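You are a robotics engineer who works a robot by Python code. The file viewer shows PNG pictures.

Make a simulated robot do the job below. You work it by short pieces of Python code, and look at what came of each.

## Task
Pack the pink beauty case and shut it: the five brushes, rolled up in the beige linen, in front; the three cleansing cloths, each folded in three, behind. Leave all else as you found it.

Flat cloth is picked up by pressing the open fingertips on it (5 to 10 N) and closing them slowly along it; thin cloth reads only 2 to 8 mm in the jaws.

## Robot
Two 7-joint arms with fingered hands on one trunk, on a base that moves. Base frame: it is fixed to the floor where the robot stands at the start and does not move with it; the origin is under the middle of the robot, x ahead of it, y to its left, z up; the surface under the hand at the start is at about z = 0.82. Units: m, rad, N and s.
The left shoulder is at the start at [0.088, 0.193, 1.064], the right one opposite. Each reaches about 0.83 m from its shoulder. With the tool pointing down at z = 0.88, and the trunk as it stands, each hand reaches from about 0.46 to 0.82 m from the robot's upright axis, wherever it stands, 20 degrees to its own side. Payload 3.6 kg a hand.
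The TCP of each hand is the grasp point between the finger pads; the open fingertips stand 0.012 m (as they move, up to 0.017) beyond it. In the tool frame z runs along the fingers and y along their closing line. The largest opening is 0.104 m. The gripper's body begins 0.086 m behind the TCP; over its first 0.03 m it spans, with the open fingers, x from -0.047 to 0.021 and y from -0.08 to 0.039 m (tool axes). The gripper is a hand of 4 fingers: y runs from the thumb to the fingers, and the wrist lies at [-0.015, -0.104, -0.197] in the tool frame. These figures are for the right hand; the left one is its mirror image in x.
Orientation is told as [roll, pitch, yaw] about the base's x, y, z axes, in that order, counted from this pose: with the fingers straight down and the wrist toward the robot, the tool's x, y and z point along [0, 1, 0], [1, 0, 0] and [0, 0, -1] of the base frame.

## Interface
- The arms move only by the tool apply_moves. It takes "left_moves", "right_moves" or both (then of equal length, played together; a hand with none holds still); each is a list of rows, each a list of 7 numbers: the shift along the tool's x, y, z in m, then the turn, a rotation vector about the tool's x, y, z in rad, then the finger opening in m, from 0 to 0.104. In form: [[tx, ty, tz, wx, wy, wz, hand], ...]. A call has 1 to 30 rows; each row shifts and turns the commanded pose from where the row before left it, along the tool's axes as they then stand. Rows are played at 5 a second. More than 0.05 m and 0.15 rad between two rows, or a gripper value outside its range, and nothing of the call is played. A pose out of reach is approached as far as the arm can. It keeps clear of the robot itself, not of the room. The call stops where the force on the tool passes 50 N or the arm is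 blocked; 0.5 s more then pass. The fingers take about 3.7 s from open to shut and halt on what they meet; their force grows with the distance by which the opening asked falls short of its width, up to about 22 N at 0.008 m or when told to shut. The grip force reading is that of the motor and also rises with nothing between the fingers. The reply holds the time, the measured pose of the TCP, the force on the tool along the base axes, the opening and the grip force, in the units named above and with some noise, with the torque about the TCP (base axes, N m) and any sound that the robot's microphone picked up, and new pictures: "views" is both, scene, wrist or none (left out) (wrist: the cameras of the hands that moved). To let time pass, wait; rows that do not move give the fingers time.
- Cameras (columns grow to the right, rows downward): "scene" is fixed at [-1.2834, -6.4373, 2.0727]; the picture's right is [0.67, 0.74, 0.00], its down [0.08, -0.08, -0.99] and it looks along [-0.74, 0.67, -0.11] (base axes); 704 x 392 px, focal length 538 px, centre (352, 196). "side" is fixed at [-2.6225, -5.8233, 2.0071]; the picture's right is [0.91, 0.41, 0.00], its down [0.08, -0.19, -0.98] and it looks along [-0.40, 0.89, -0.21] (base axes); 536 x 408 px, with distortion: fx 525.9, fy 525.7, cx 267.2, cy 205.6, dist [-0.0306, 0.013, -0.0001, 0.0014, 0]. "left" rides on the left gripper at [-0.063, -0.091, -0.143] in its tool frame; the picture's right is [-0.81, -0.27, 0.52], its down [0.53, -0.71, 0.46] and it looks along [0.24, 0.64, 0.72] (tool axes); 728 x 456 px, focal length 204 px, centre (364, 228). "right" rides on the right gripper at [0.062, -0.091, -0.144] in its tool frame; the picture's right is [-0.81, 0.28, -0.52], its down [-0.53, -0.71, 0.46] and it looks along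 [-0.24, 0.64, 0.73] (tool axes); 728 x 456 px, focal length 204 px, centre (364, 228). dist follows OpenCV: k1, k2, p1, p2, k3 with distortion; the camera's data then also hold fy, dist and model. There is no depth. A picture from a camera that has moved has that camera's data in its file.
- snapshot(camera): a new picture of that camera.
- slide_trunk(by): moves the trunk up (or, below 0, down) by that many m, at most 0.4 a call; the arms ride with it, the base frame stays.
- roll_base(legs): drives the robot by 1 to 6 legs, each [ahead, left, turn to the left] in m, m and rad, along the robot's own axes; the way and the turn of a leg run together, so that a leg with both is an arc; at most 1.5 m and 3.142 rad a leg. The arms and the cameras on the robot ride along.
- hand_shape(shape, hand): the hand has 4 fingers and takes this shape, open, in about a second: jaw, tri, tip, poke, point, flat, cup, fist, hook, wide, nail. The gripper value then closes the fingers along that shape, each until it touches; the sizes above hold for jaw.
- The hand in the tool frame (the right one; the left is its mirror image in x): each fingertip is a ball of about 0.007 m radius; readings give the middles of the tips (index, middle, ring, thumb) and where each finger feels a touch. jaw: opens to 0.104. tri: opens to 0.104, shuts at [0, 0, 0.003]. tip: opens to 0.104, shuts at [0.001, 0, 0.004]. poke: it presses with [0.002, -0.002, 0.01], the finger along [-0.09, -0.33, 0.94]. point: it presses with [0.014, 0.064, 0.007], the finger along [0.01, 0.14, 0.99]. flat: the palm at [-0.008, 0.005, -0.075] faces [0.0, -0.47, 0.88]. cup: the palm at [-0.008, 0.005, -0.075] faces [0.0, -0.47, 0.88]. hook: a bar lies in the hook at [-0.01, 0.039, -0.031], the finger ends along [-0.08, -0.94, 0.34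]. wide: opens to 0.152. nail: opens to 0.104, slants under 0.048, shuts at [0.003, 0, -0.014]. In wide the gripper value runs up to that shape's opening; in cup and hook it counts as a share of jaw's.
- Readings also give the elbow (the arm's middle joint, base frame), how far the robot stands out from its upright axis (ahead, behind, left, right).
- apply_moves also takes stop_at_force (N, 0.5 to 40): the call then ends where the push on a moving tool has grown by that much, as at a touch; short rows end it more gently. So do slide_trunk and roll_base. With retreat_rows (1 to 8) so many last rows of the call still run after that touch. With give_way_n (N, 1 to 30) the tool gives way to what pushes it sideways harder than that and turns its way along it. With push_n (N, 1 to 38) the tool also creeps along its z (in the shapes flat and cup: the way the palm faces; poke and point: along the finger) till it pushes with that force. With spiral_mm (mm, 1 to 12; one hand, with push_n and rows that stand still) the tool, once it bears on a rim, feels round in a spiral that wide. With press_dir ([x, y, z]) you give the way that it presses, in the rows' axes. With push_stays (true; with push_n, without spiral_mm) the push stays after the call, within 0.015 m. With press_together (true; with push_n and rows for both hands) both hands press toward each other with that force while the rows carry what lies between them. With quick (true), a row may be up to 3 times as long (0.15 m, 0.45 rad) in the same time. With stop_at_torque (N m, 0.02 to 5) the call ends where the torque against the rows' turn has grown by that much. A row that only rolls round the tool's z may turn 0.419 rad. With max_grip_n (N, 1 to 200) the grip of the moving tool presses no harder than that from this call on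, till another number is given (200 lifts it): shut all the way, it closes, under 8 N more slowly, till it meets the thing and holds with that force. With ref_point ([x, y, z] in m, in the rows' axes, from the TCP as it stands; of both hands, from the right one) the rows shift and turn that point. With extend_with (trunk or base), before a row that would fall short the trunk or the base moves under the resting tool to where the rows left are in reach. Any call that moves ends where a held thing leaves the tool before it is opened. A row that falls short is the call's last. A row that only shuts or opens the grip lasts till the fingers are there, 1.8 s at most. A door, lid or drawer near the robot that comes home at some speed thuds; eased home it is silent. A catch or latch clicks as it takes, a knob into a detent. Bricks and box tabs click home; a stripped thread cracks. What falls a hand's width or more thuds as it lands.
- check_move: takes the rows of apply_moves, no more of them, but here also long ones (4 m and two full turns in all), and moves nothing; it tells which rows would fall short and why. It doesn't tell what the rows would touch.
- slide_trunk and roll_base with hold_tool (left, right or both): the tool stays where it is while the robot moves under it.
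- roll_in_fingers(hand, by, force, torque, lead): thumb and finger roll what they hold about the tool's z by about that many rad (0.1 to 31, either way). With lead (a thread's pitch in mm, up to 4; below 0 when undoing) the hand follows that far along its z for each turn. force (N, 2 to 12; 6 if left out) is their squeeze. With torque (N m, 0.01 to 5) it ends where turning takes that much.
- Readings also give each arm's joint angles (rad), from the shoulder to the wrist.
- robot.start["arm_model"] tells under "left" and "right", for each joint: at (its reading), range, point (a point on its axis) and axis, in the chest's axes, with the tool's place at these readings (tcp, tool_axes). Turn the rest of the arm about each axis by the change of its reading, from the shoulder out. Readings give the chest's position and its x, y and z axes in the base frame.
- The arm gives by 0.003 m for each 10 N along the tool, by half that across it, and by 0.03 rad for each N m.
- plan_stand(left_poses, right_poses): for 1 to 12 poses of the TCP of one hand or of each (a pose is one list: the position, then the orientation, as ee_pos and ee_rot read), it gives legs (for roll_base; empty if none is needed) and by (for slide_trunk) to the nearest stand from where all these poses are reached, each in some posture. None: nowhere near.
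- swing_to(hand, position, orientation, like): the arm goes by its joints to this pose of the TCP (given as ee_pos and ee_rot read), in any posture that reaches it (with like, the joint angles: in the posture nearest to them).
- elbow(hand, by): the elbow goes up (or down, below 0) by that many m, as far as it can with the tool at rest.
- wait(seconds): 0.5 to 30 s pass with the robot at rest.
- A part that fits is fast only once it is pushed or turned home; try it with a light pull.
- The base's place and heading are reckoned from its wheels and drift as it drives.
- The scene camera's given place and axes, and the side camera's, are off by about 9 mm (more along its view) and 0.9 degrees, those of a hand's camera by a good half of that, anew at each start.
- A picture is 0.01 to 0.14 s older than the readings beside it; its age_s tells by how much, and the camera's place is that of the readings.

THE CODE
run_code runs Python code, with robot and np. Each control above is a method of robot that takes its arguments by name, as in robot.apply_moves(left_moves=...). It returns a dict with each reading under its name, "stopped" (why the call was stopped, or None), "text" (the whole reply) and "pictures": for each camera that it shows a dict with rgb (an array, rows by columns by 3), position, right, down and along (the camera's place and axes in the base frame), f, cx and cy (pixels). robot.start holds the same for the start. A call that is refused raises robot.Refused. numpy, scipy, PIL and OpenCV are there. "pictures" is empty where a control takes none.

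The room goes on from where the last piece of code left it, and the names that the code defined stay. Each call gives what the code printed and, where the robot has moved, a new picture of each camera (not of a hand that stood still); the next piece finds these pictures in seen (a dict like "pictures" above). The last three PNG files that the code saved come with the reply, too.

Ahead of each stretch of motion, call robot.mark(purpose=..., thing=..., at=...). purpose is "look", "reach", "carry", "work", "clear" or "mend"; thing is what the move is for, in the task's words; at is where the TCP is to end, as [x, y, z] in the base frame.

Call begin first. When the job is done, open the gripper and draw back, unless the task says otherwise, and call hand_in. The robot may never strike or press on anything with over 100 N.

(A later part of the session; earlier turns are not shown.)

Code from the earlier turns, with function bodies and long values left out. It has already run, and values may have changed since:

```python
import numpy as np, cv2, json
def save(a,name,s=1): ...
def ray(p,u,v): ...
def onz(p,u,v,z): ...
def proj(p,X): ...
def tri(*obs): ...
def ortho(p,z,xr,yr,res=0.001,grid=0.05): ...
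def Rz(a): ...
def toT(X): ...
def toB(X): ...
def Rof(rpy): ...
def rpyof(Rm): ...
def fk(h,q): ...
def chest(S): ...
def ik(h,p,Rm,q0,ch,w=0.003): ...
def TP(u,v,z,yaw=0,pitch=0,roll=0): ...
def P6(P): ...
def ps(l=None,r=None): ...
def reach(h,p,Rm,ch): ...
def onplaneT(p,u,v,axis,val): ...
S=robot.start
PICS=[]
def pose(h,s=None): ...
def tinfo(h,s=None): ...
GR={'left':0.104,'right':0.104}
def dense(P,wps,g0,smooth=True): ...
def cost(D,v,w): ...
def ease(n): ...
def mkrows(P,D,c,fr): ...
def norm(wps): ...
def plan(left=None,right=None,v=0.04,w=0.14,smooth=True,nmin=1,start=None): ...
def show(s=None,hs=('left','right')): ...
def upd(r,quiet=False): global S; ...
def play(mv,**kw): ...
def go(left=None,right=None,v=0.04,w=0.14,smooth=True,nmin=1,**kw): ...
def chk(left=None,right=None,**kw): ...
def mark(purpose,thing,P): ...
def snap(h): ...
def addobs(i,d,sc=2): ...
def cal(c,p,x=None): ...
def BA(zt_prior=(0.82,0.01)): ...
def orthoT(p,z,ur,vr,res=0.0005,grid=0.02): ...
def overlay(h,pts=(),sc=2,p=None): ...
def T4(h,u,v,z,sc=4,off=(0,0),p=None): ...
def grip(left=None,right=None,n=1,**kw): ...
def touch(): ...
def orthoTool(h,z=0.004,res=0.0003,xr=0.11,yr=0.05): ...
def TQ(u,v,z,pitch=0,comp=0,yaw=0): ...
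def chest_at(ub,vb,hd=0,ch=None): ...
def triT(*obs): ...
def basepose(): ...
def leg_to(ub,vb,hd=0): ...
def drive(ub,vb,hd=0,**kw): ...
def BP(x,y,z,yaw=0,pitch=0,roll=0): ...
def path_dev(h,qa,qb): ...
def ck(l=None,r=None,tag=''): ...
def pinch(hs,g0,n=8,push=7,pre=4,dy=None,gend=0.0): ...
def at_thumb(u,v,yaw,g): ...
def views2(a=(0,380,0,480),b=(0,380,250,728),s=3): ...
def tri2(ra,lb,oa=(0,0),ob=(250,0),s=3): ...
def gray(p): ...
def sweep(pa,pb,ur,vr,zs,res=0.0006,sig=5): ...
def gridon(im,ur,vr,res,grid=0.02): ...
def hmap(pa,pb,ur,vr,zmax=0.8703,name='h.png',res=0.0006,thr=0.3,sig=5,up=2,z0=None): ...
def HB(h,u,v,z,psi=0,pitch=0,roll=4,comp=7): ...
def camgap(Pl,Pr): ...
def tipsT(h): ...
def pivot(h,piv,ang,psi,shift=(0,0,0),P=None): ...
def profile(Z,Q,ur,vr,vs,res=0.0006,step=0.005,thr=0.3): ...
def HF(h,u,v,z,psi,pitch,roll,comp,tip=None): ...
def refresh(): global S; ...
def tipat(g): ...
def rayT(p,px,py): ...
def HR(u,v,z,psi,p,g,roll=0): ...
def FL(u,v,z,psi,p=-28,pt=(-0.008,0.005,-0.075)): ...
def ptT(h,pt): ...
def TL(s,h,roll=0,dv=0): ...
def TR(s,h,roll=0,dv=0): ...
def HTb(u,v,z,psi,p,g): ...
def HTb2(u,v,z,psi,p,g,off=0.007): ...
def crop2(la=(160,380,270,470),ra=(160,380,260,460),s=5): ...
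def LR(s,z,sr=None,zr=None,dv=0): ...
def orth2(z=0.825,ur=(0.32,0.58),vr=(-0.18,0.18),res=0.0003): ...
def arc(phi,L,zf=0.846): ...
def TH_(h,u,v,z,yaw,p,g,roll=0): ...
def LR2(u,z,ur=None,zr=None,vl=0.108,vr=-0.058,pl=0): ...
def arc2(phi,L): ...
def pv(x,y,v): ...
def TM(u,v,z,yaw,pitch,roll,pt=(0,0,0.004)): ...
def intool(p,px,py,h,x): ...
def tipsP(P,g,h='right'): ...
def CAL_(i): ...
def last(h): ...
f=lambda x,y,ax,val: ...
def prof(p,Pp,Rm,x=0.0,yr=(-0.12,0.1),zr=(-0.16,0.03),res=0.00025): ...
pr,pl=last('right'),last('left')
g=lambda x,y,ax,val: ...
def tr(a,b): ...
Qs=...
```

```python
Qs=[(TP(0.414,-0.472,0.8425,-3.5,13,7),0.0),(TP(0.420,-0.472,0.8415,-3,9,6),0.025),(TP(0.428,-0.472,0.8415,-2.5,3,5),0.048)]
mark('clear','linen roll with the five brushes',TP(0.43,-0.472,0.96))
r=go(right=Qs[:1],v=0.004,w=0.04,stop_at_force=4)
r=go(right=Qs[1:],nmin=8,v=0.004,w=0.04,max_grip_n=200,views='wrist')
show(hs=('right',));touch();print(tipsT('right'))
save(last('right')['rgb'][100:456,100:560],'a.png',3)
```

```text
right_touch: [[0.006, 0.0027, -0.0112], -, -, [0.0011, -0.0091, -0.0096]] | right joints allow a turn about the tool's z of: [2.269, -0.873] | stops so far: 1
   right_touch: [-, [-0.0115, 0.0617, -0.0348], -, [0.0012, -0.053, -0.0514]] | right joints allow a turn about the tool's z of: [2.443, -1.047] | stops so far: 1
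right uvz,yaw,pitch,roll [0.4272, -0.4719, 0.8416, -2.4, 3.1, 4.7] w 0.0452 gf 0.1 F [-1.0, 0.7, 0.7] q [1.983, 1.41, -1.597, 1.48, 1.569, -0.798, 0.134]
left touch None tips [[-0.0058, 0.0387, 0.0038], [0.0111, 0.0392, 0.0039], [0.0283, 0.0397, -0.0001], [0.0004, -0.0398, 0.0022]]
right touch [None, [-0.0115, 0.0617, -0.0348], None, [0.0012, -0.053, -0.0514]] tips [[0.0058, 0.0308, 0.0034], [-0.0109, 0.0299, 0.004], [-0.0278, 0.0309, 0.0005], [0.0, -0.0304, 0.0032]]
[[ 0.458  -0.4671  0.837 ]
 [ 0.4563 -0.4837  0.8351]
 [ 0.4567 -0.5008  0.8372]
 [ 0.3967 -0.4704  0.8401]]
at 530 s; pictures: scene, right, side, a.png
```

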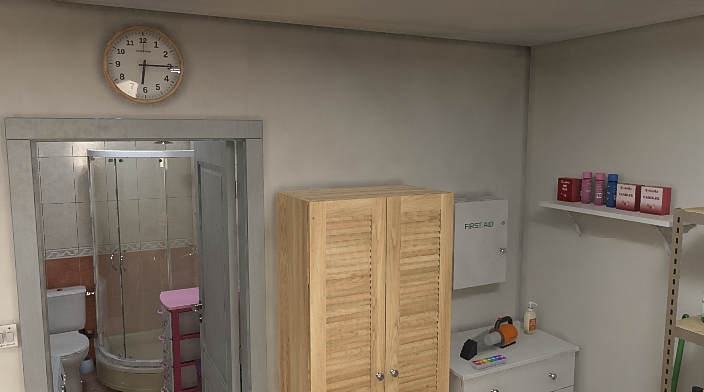

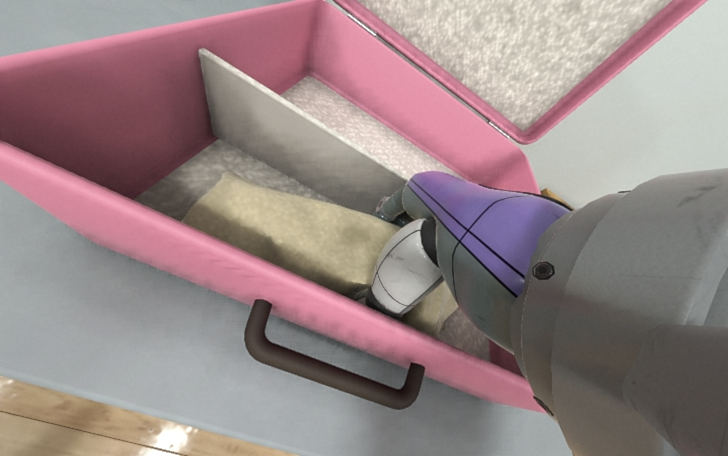

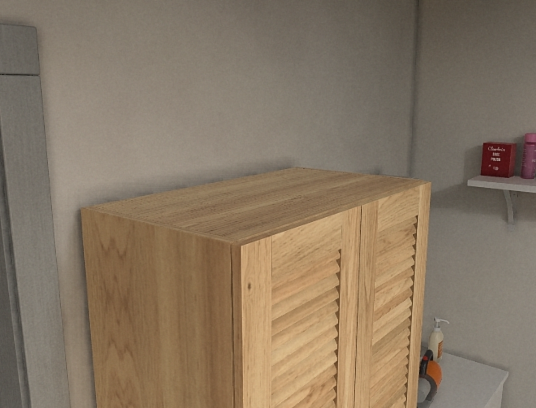

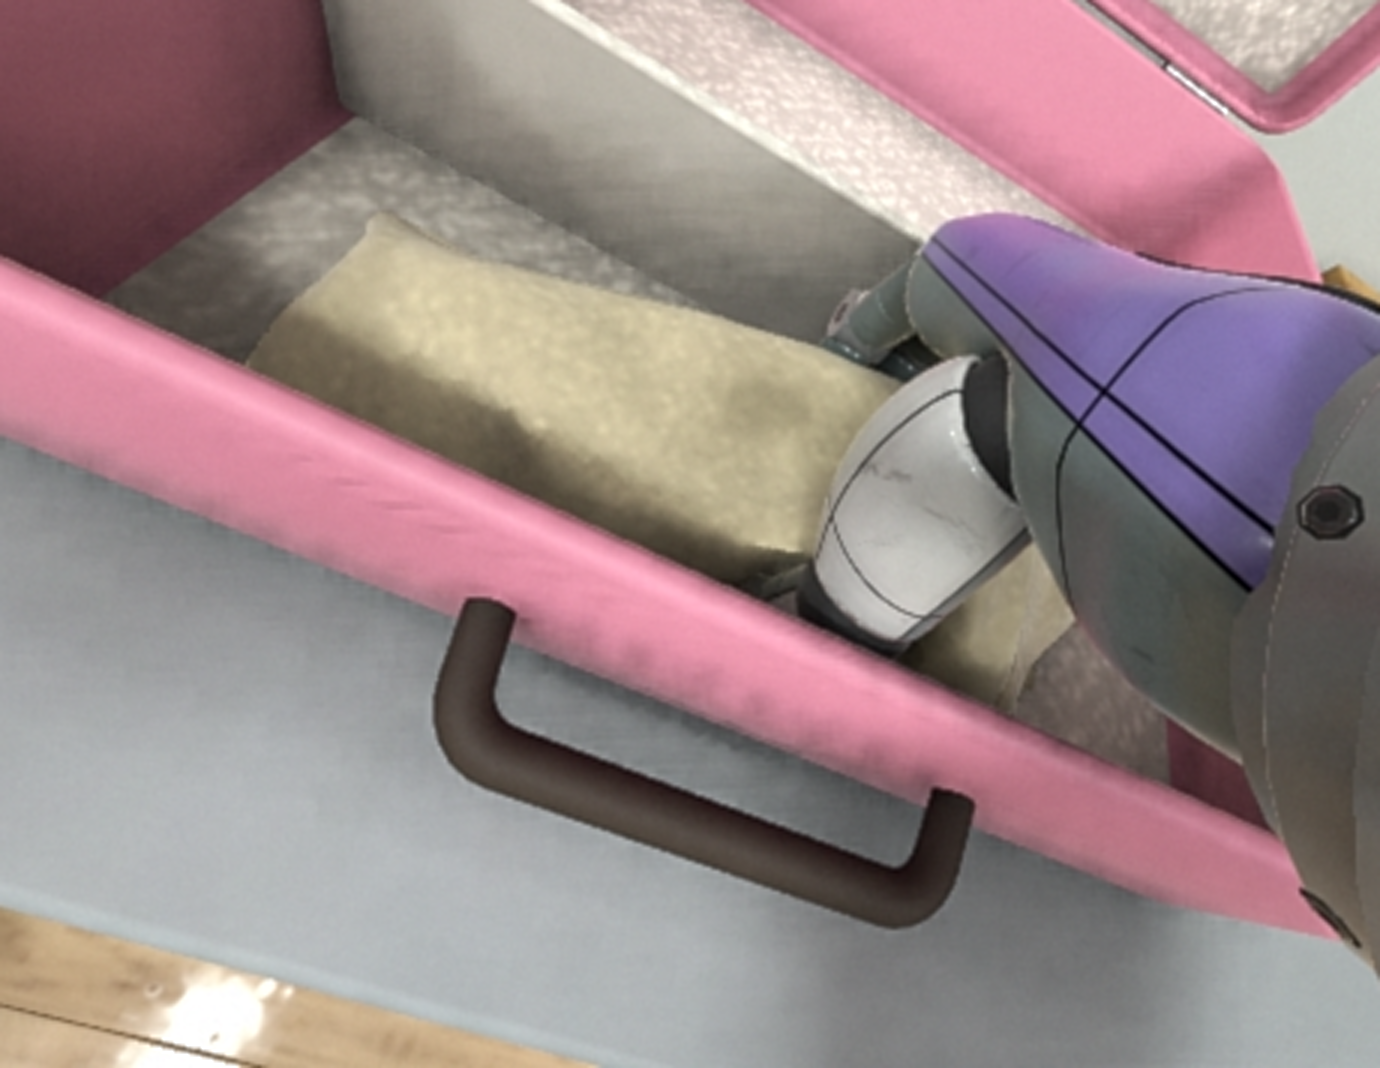

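```python
Qs=[(TP(0.427,-0.472,0.864,-2.5,3,5),0.045),(TP(0.423,-0.472,0.89,-2.5,3,5),0.055),(TP(0.425,-0.472,0.925,-2.5,3,5),0.06)]
r=go(right=Qs,v=0.008,w=0.04,stop_at_force=5)
show(hs=('right',));touch()
r=go(right=[(TP(0.45,-0.46,0.99,0,6,3),0.06)],v=0.03,views='wrist')
show(hs=('right',))
save(last('right')['rgb'][100:456,100:560],'a.png',3)
save(orthoT(last('right'),0.85,(0.34,0.72),(-0.68,-0.27),0.0004),'b.png',1)
```

```text
right joints allow a turn about the tool's z of: [2.618, -1.222] | stops so far: 1
right uvz,yaw,pitch,roll [0.4256, -0.472, 0.925, -2.5, 2.8, 5.0] w 0.0601 gf 0.1 F [0.2, -0.1, 0.3] q [2.094, 1.436, -1.464, 1.51, 1.569, -1.035, 0.14]
left touch None tips [[-0.0058, 0.0387, 0.0038], [0.0111, 0.0392, 0.0039], [0.0283, 0.0397, -0.0001], [0.0004, -0.0398, 0.0022]]
right touch None tips [[0.0061, 0.0357, 0.004], [-0.0108, 0.038, 0.0038], [-0.0279, 0.0372, 0.0004], [-0.0002, -0.0379, 0.0034]]
   right joints allow a turn about the tool's z of: [2.269, -0.873] | stops so far: 1
right uvz,yaw,pitch,roll [0.4503, -0.46, 0.9907, -0.1, 6.4, 3.2] w 0.0601 gf 0.0 F [0.6, 0.4, 0.1] q [2.215, 1.271, -1.375, 1.344, 1.543, -1.306, 0.089]
at 538 s; pictures: scene, right, side, a.png, b.png
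```

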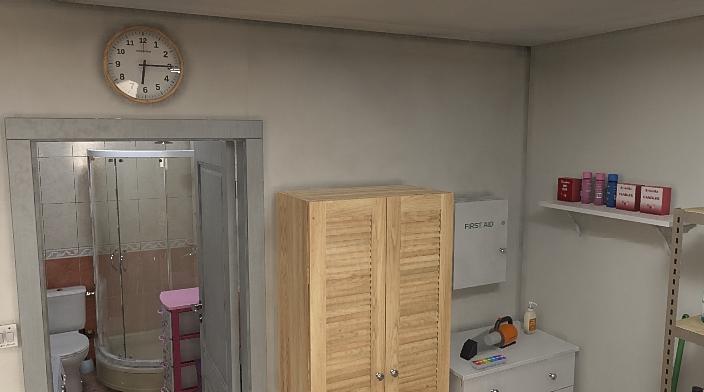

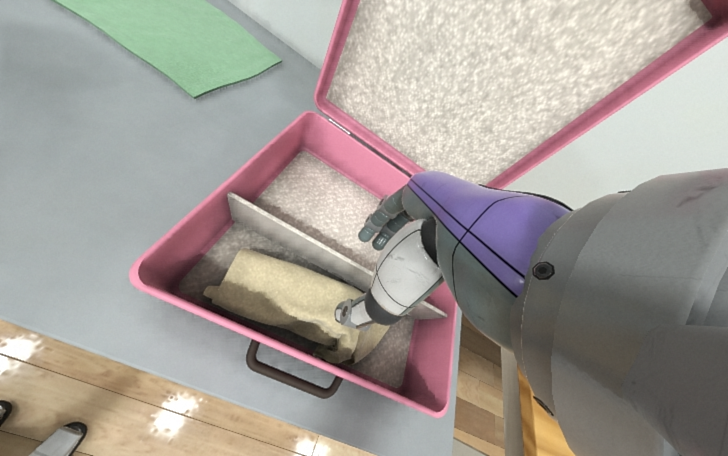

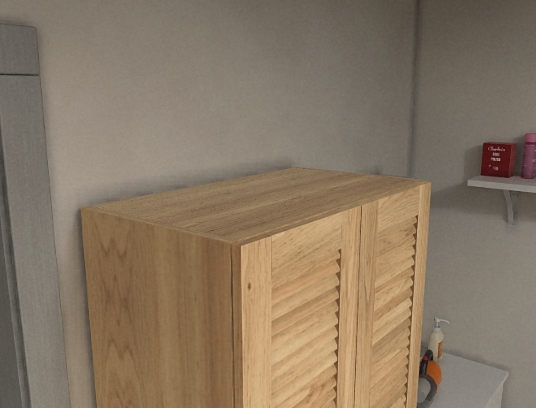

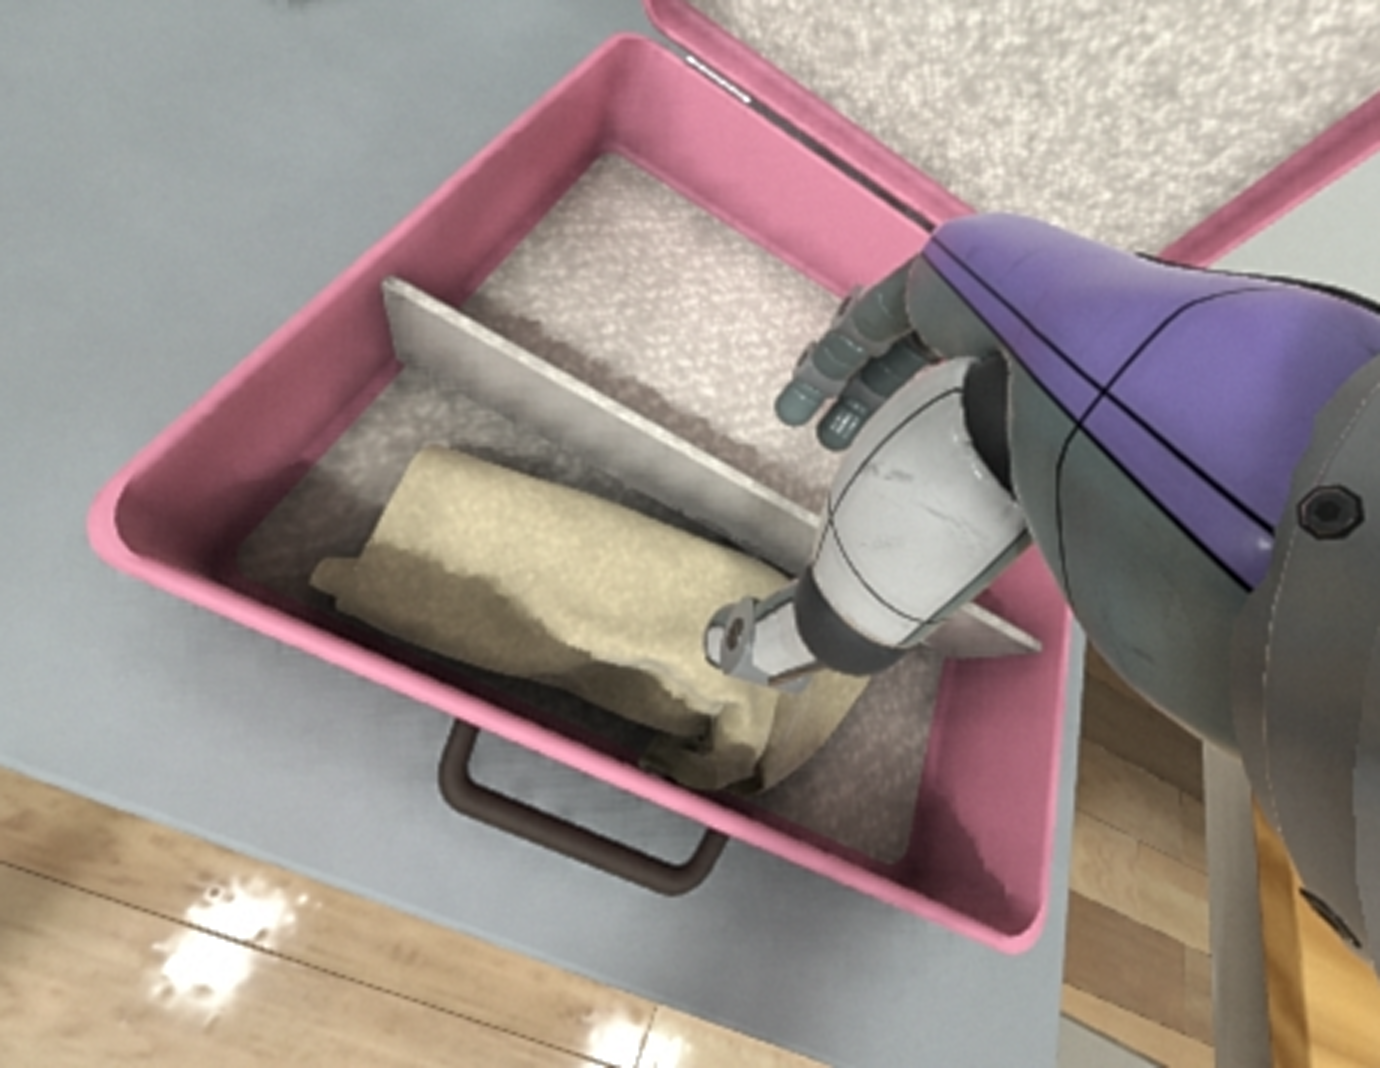

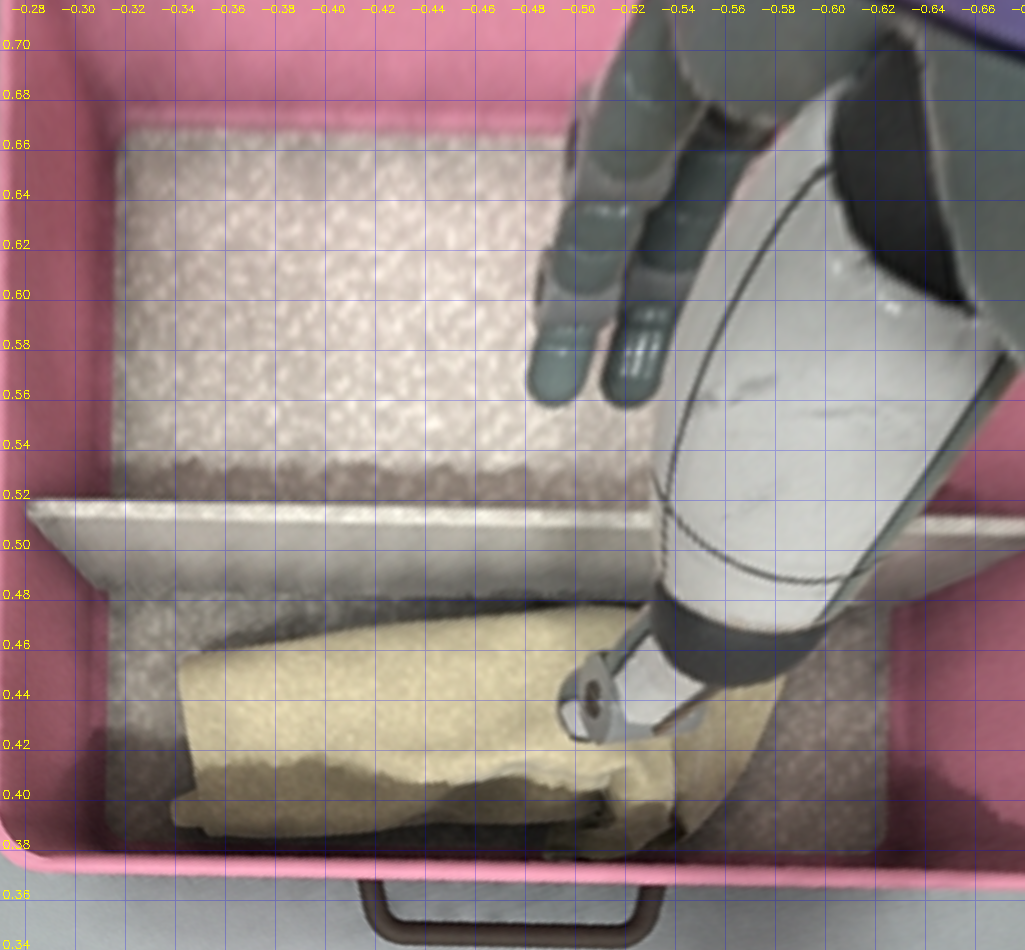

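```python
idx=[i for i,(c,p,s) in enumerate(PICS) if c=='right' and 497<s['time_s']<499]
p=CAL_(idx[-1]);save(orthoT(p,0.823,(0.6,1.0),(-0.2,0.5),0.0006),'a.png',1)
print(basepose())
Lp=TP(0.57,0.095,0.915,-4,-3,-3);Rp=TP(0.57,-0.08,0.915,4,-3,3)
print(camgap(Lp,Rp))
ck(l=[TP(0.5,0.16,0.925,-16,-6,-9),Lp],r=[TP(0.48,-0.25,0.99,0,0,3),Rp])
```

```text
(np.float64(-0.10651545034771137), np.float64(0.007822329398857686), np.float64(-0.3125646890191468))
0.07921335375754286
 | every row is in reach
at 538 s; pictures: scene, side, a.png
```

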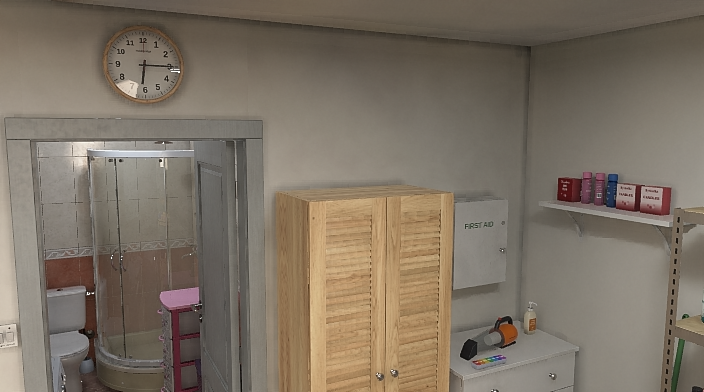

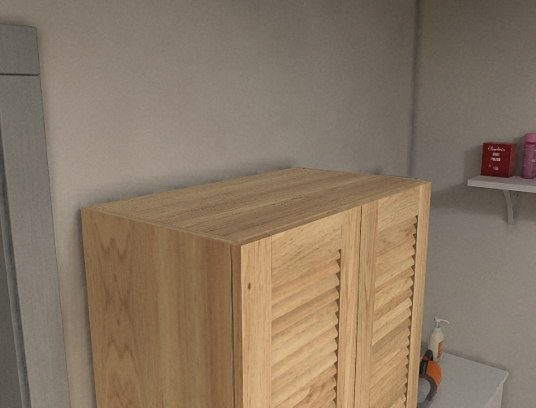

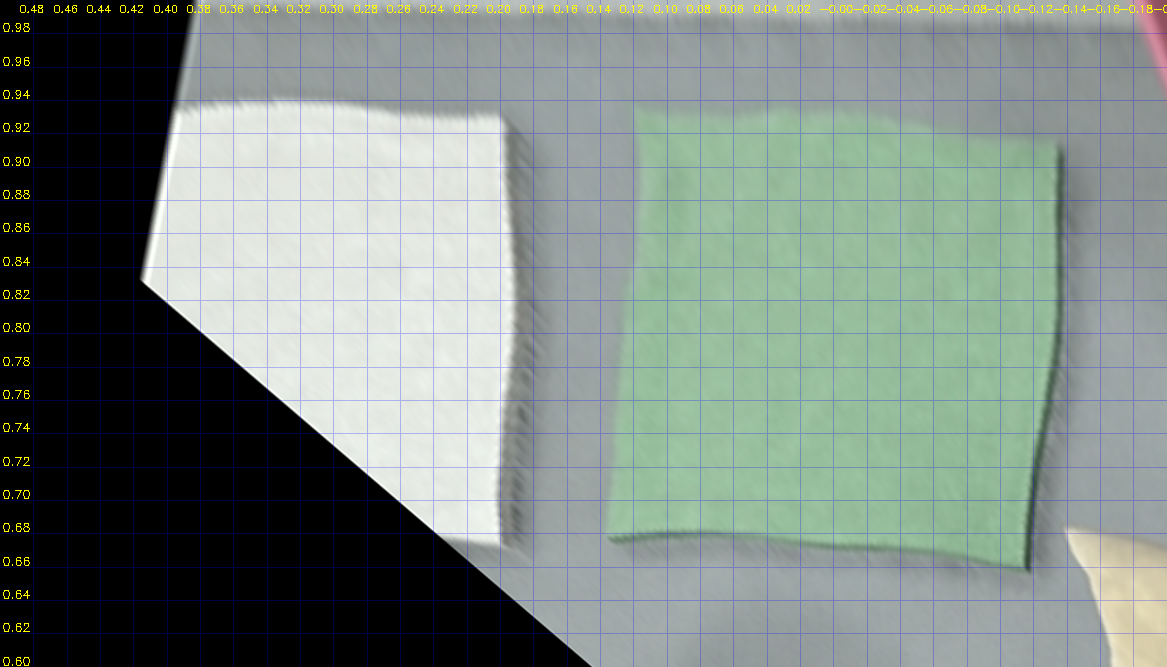

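```python
Lp=TP(0.555,0.093,0.90,-4,-2,-2);Rp=TP(0.545,-0.087,0.90,-3,-2,2)
mark('reach','green cleansing cloth',TP(0.755,0.0,0.835))
r=go(left=[(TP(0.5,0.16,0.922,-16,-6,-9),0.06),(Lp,0.06)],right=[(TP(0.475,-0.26,0.985,-1,2,3),0.06),(Rp,0.06)],v=0.045,views='wrist')
show()
save(orthoT(last('left'),0.823,(0.6,1.0),(-0.2,0.2),0.0005),'a.png',1);save(orthoT(last('right'),0.823,(0.6,1.0),(-0.2,0.2),0.0005),'b.png',1)
```

```text
left joints allow a turn about the tool's z of: [1.571, -1.571] | right joints allow a turn about the tool's z of: [1.571, -1.745] | stops so far: 1
left uvz,yaw,pitch,roll [0.5536, 0.092, 0.8996, -4.4, -1.7, -2.1] w 0.0601 gf 0.0 F [-0.4, 0.1, -0.1] q [1.695, 0.44, -0.93, 1.506, 0.679, -1.426, 0.737]
right uvz,yaw,pitch,roll [0.5456, -0.087, 0.8996, -2.7, -2.2, 2.2] w 0.0601 gf 0.1 F [0.5, 0.2, 0.4] q [2.094, 0.565, -1.56, 1.559, 0.937, -1.204, 1.166]
at 541 s; pictures: scene, right, left, side, a.png, b.png
```

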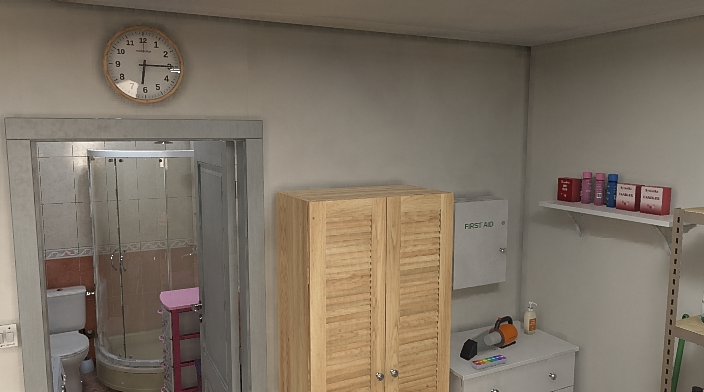

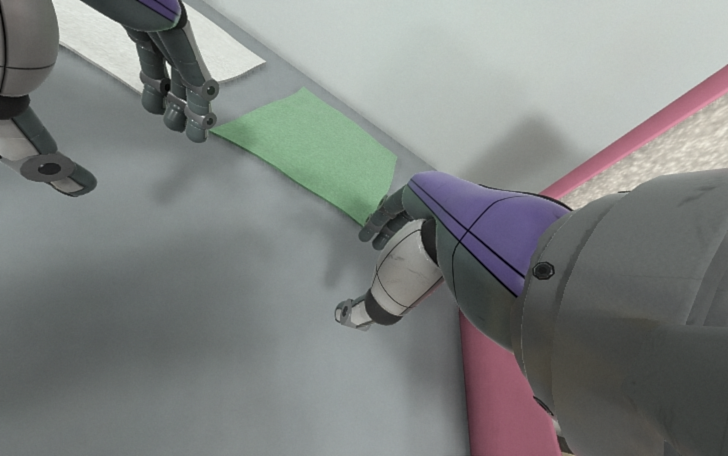

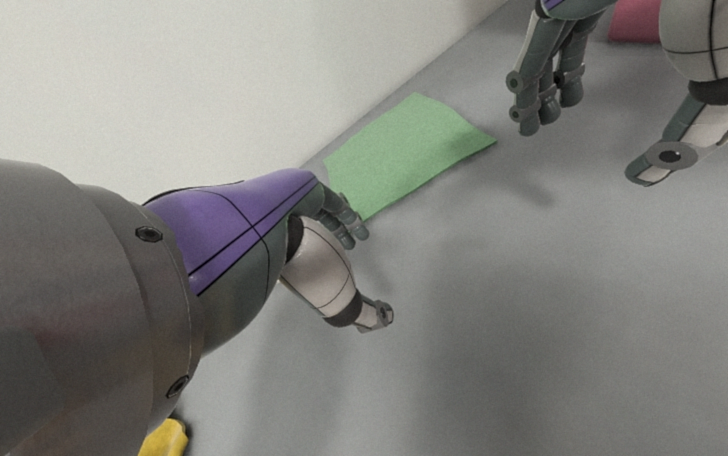

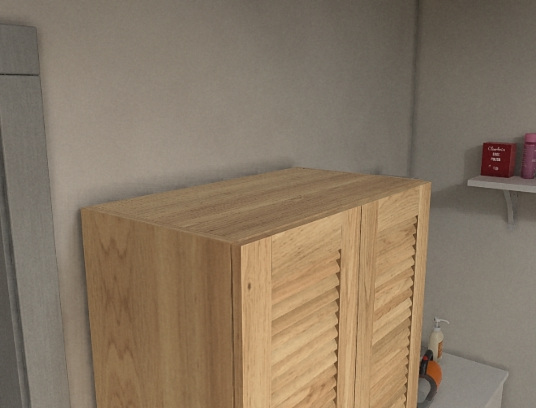

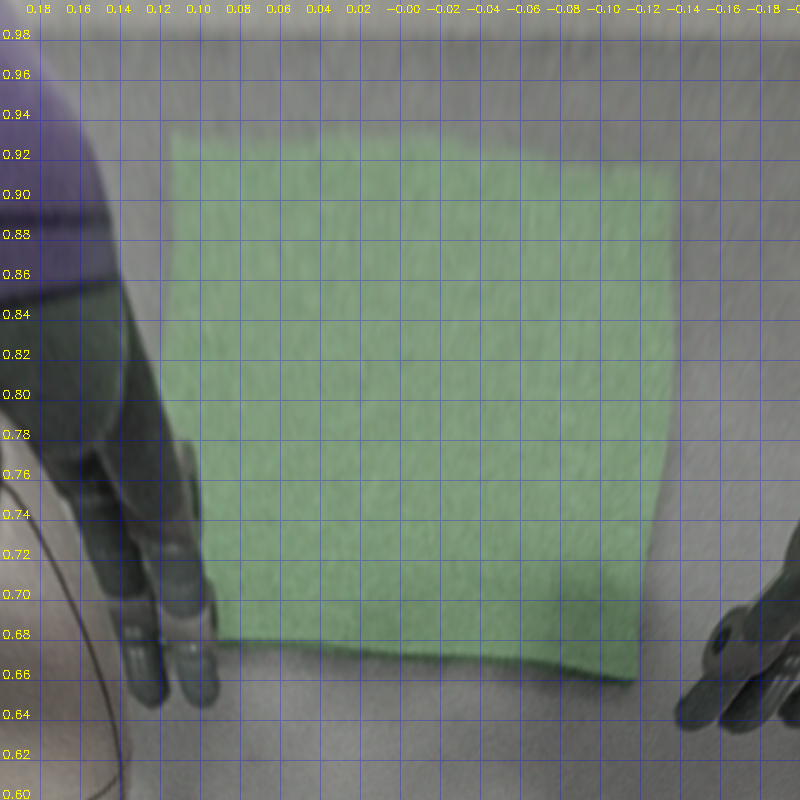

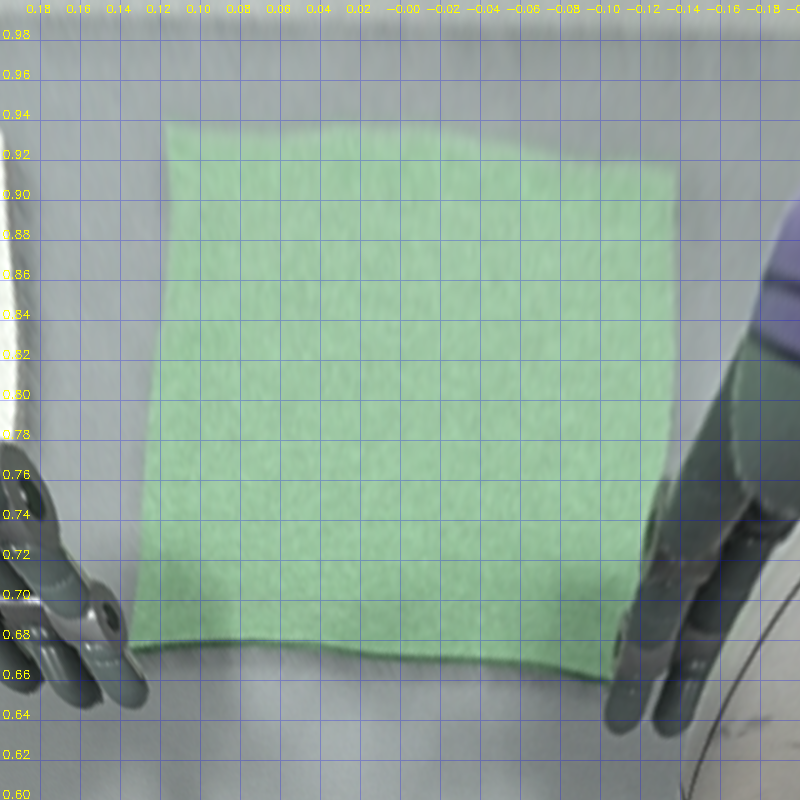

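```python
for h in('left','right'):
    upd(robot.hand_shape(shape='tri',hand=h),True);GR[h]=0.104
drive(0.08,0.005,0)
Lg=TP(0.762,0.087,0.837,-5,-1.2,0);Rg=TP(0.746,-0.090,0.837,-5,-1.2,0)
print(camgap(Lg,Rg))
ck(l=[Lg],r=[Rg])
show()
```

```text
stops so far: 1
base [0.0764 0.0066 0.0885]
0.052733131013338555
 | every row is in reach
left uvz,yaw,pitch,roll [0.7409, 0.093, 0.8991, -4.2, -1.7, -2.1] w 0.1041 gf 0.0 F [-0.7, 0.1, 0.2] q [1.695, 0.44, -0.93, 1.506, 0.679, -1.424, 0.735]
right uvz,yaw,pitch,roll [0.733, -0.0864, 0.8999, -2.4, -2.2, 2.3] w 0.103 gf 0.0 F [0.6, 0.1, 0.1] q [2.094, 0.567, -1.56, 1.56, 0.937, -1.204, 1.166]
at 545 s; pictures: scene, right, left, side
```

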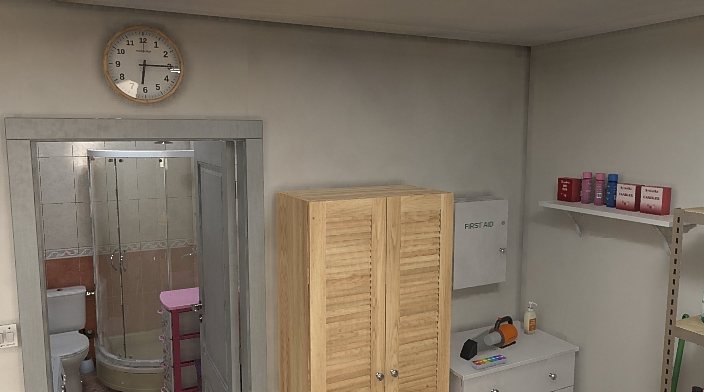

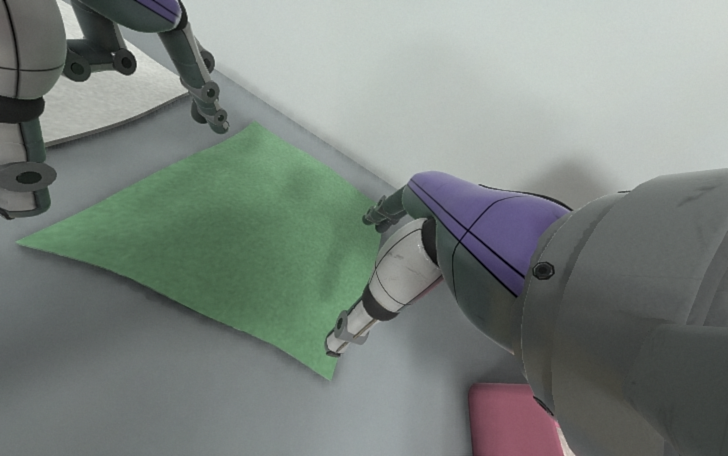

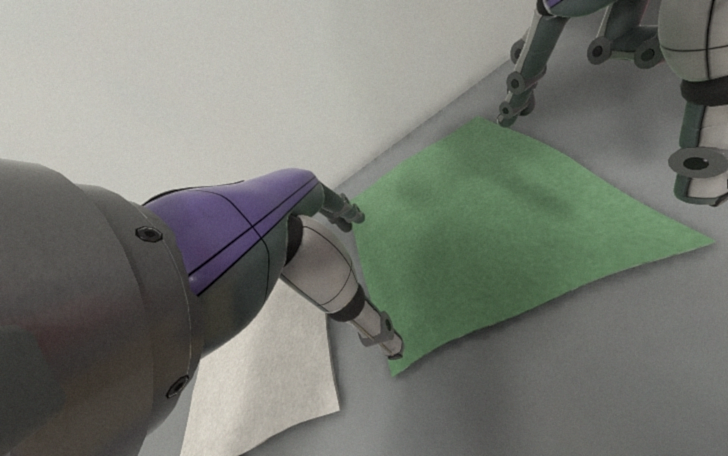

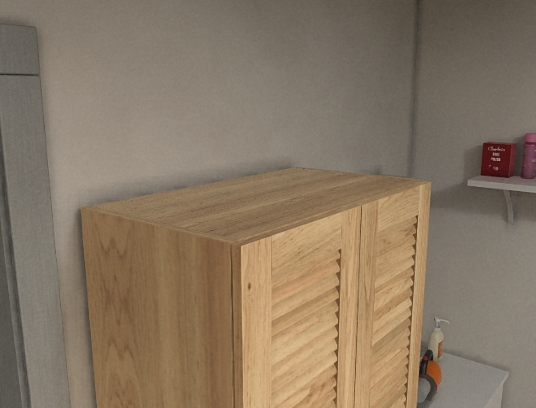

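```python
import cv2
def grab():
    for h in('left','right'):
        if h in seen: PICS.append((h,seen[h],{k:v for k,v in S.items() if k!='pictures'}))
grab()
def o2(z,ur,vr,res=0.0006,name='a.png'):
    save(np.hstack([orthoT(last('left'),z,ur,vr,res),orthoT(last('right'),z,ur,vr,res)]),name,1)
o2(0.823,(0.62,0.98),(-0.18,0.18),0.0005)
```

```text
at 545 s; pictures: a.png
```

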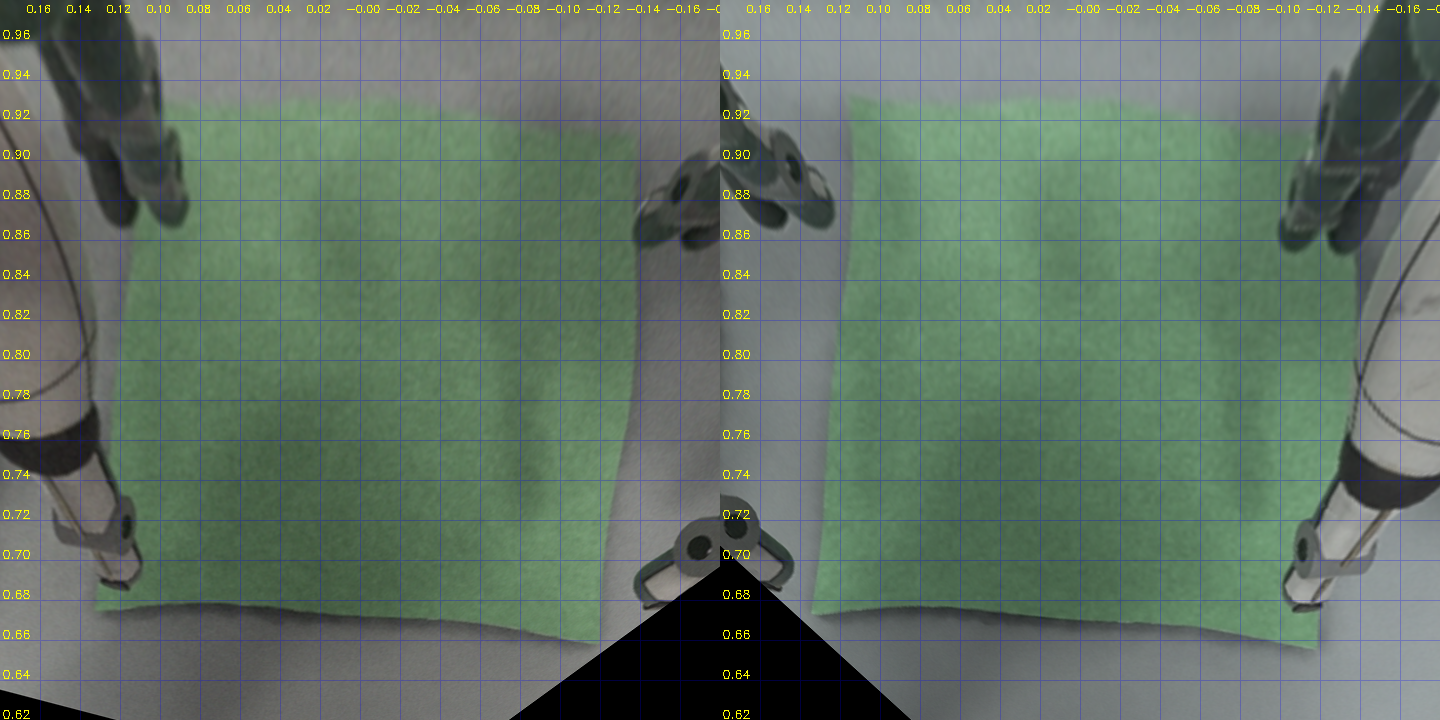

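```python
Lg=TP(0.759,0.087,0.8365,-5,-1.2,0);Rg=TP(0.744,-0.091,0.8365,-5,-1.2,0)
mark('reach','green cleansing cloth',Lg)
r=go(left=[(TP(0.757,0.088,0.86,-5,-1.2,0),0.05),(Lg,0.045)],right=[(TP(0.743,-0.09,0.86,-5,-1.2,0),0.05),(Rg,0.045)],v=0.015,nmin=9,max_grip_n=200)
show();touch()
```

```text
left joints allow a turn about the tool's z of: [1.222, -1.222] | right joints allow a turn about the tool's z of: [1.396, -1.571] | stops so far: 1
left uvz,yaw,pitch,roll [0.7592, 0.0873, 0.8367, -4.7, -1.3, -0.3] w 0.0445 gf 0.1 F [-0.7, 0.4, 0.3] q [1.632, 0.377, -0.976, 1.354, 0.599, -1.286, 0.695]
right uvz,yaw,pitch,roll [0.7442, -0.0908, 0.8369, -4.8, -1.1, 0.1] w 0.0616 gf 19.1 F [0.7, 0.1, 0.5] q [1.991, 0.504, -1.593, 1.443, 0.843, -1.159, 1.194]
left touch None tips [[-0.0079, 0.0278, 0.0038], [0.0092, 0.029, 0.0043], [0.0249, -0.0068, -0.0557], [0.0002, -0.0302, 0.0026]]
right touch None tips [[0.0085, 0.055, 0.0038], [-0.0093, 0.0289, 0.004], [-0.0253, -0.0067, -0.056], [0.0, -0.0322, 0.0029]]
at 547 s; pictures: scene, right, left, side
```

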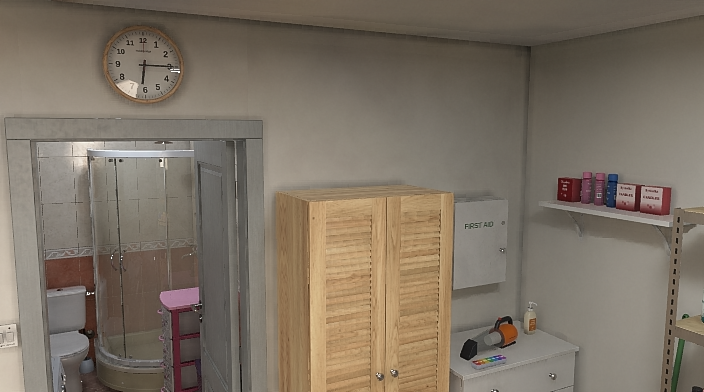

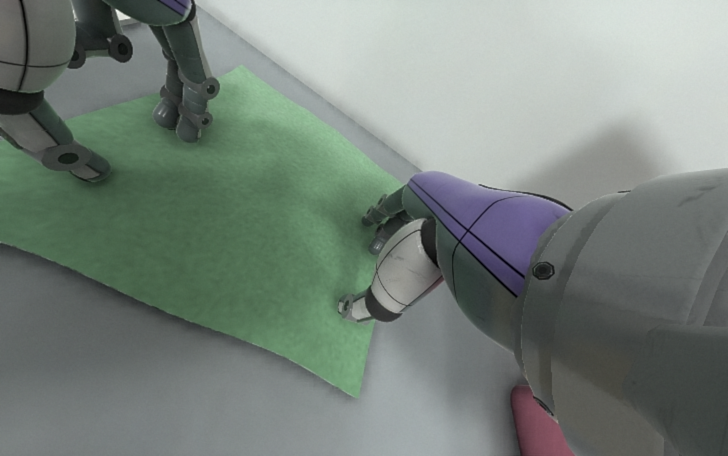

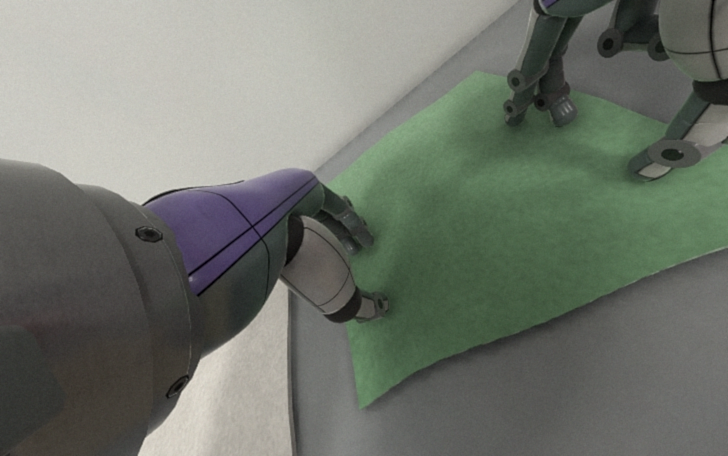

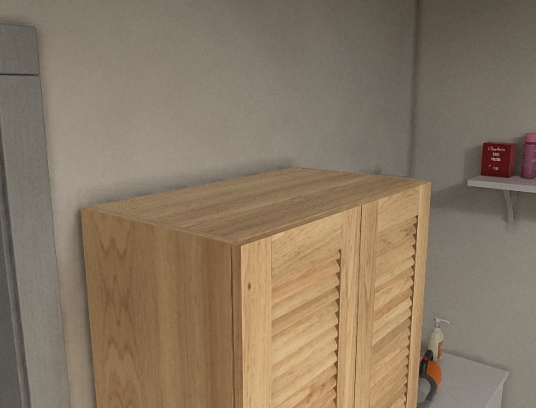

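```python
print(S['text'])
snap('left');snap('right')
crop2(la=(0,200,470,728),ra=(150,350,320,500),s=5)
```

```text
time_s: 547.1
left_ee_pos: [0.7557, -0.1135, 0.8367]
left_ee_rot: [-0.005, -0.023, -0.346]
left_wrist_force: [-0.6, 0.6, 0.3]
left_moment: [-0.05, -0.05, -0.01]
left_gripper_width: 0.0445
left_grasp_force: 0.1
left_shape: tri
left_fingertips: [[-0.0079, 0.0278, 0.0038], [0.0092, 0.029, 0.0043], [0.0249, -0.0068, -0.0557], [0.0002, -0.0302, 0.0026]]
left_joint angles: [1.632, 0.377, -0.976, 1.354, 0.599, -1.286, 0.695]
left_elbow: [0.492, 0.169, 0.977]
right_ee_pos: [0.6949, -0.2815, 0.8369]
right_ee_rot: [0.002, -0.019, -0.347]
right_wrist_force: [0.7, -0.1, 0.5]
right_moment: [0.03, 0.12, -0.01]
right_gripper_width: 0.0616
right_grasp_force: 19.1
right_shape: tri
right_fingertips: [[0.0085, 0.055, 0.0038], [-0.0093, 0.0289, 0.004], [-0.0253, -0.0067, -0.056], [0.0, -0.0322, 0.0029]]
right_joint angles: [1.991, 0.504, -1.593, 1.443, 0.843, -1.159, 1.194]
right_elbow: [0.348, -0.417, 1.066]
left joints allow a turn about the tool's z of: [1.222, -1.222]
right joints allow a turn about the tool's z of: [1.396, -1.571]
trunk travel left (down, up): [-0.339, 0.197]
robot x, y, heading: [0.0759, -0.0136, -0.262]
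stands out: [0.74, 0.28, 0.36, 0.38]
chest position: [0.14, -0.0313, 1.1175]
chest axes: [[0.8162, -0.2216, -0.5336], [0.2621, 0.9651, 0.0], [0.515, -0.1399, 0.8457]]
stops so far: 1
at 547 s; pictures: a.png, b.png
```

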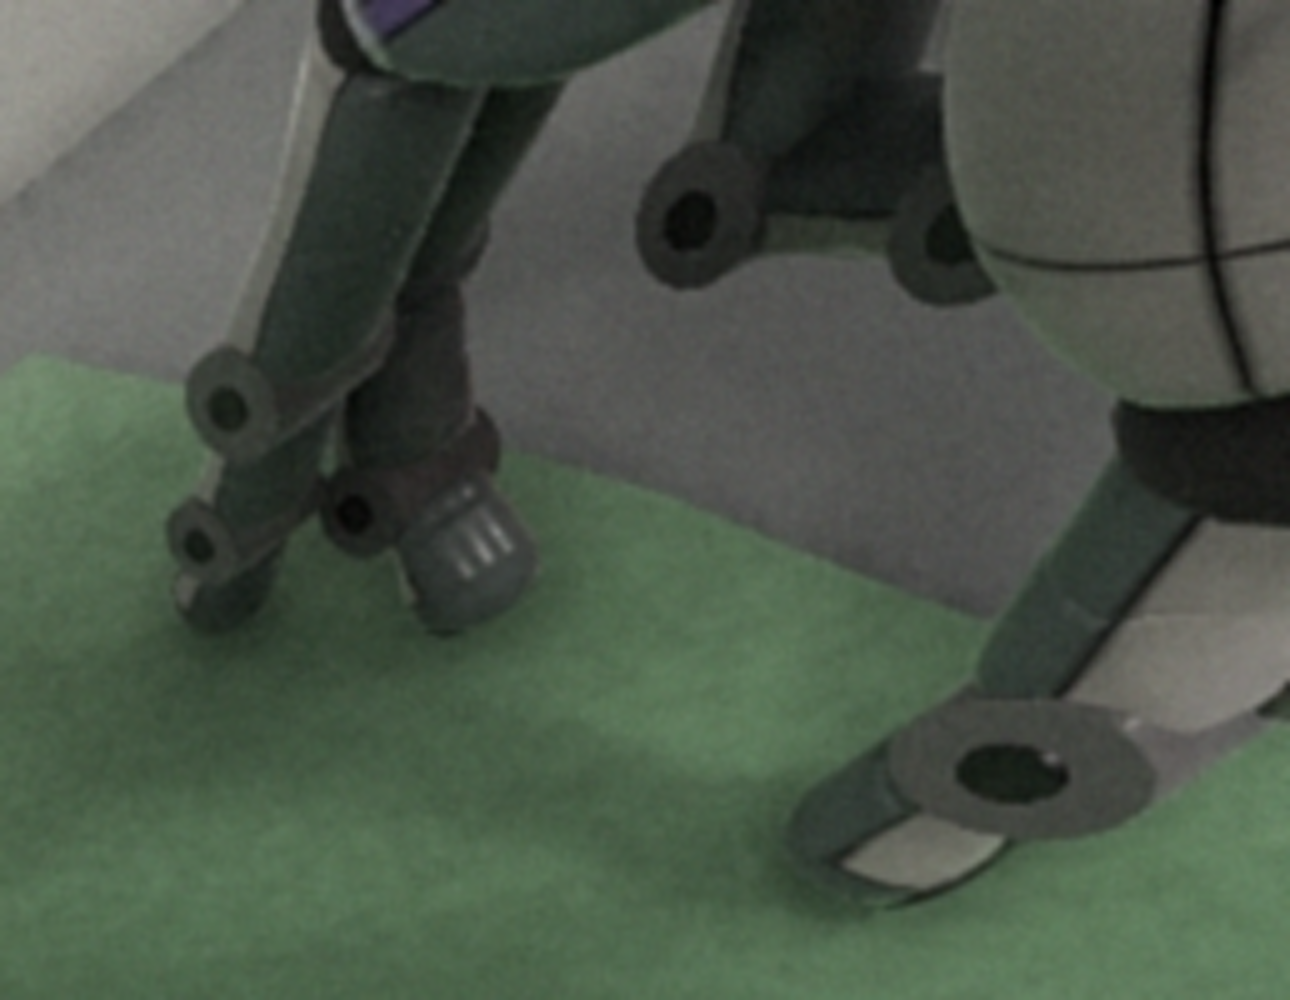

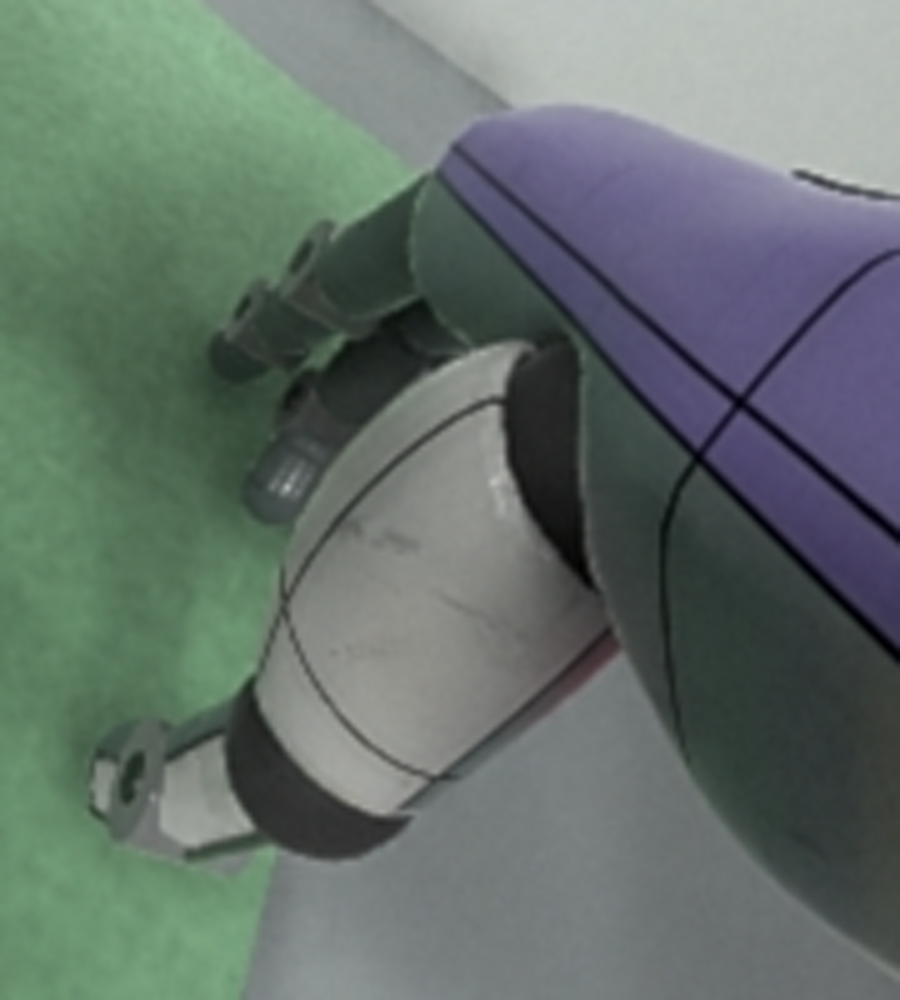

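```python
mark('mend','green cleansing cloth',Rg)
r=grip(right=0.072,n=2)
show(hs=('right',));print(S['right_fingertips'])
if S['right_fingertips'][0][1]<0.047:
    r=grip(right=0.045,n=5);show(hs=('right',));print(S['right_fingertips'])
```

```text
right joints allow a turn about the tool's z of: [1.396, -1.571] | stops so far: 1
right uvz,yaw,pitch,roll [0.7441, -0.0908, 0.8369, -4.8, -1.1, 0.1] w 0.0694 gf 0.0 F [0.6, 0.3, 0.4] q [1.991, 0.504, -1.593, 1.443, 0.845, -1.159, 1.194]
[[0.0091, 0.0432, 0.0042], [-0.0092, 0.0432, 0.0043], [-0.0258, -0.007, -0.0554], [-0.0001, -0.044, 0.0027]]
   right joints allow a turn about the tool's z of: [1.396, -1.571] | stops so far: 1
right uvz,yaw,pitch,roll [0.7442, -0.0908, 0.837, -4.8, -1.1, 0.1] w 0.0425 gf 0.1 F [0.5, 0.1, 0.5] q [1.991, 0.504, -1.593, 1.443, 0.845, -1.159, 1.194]
[[0.0092, 0.0294, 0.0043], [-0.0083, 0.0296, 0.0036], [-0.0258, -0.007, -0.0554], [0.0001, -0.0303, 0.0035]]
at 550 s; pictures: scene, right, side
```

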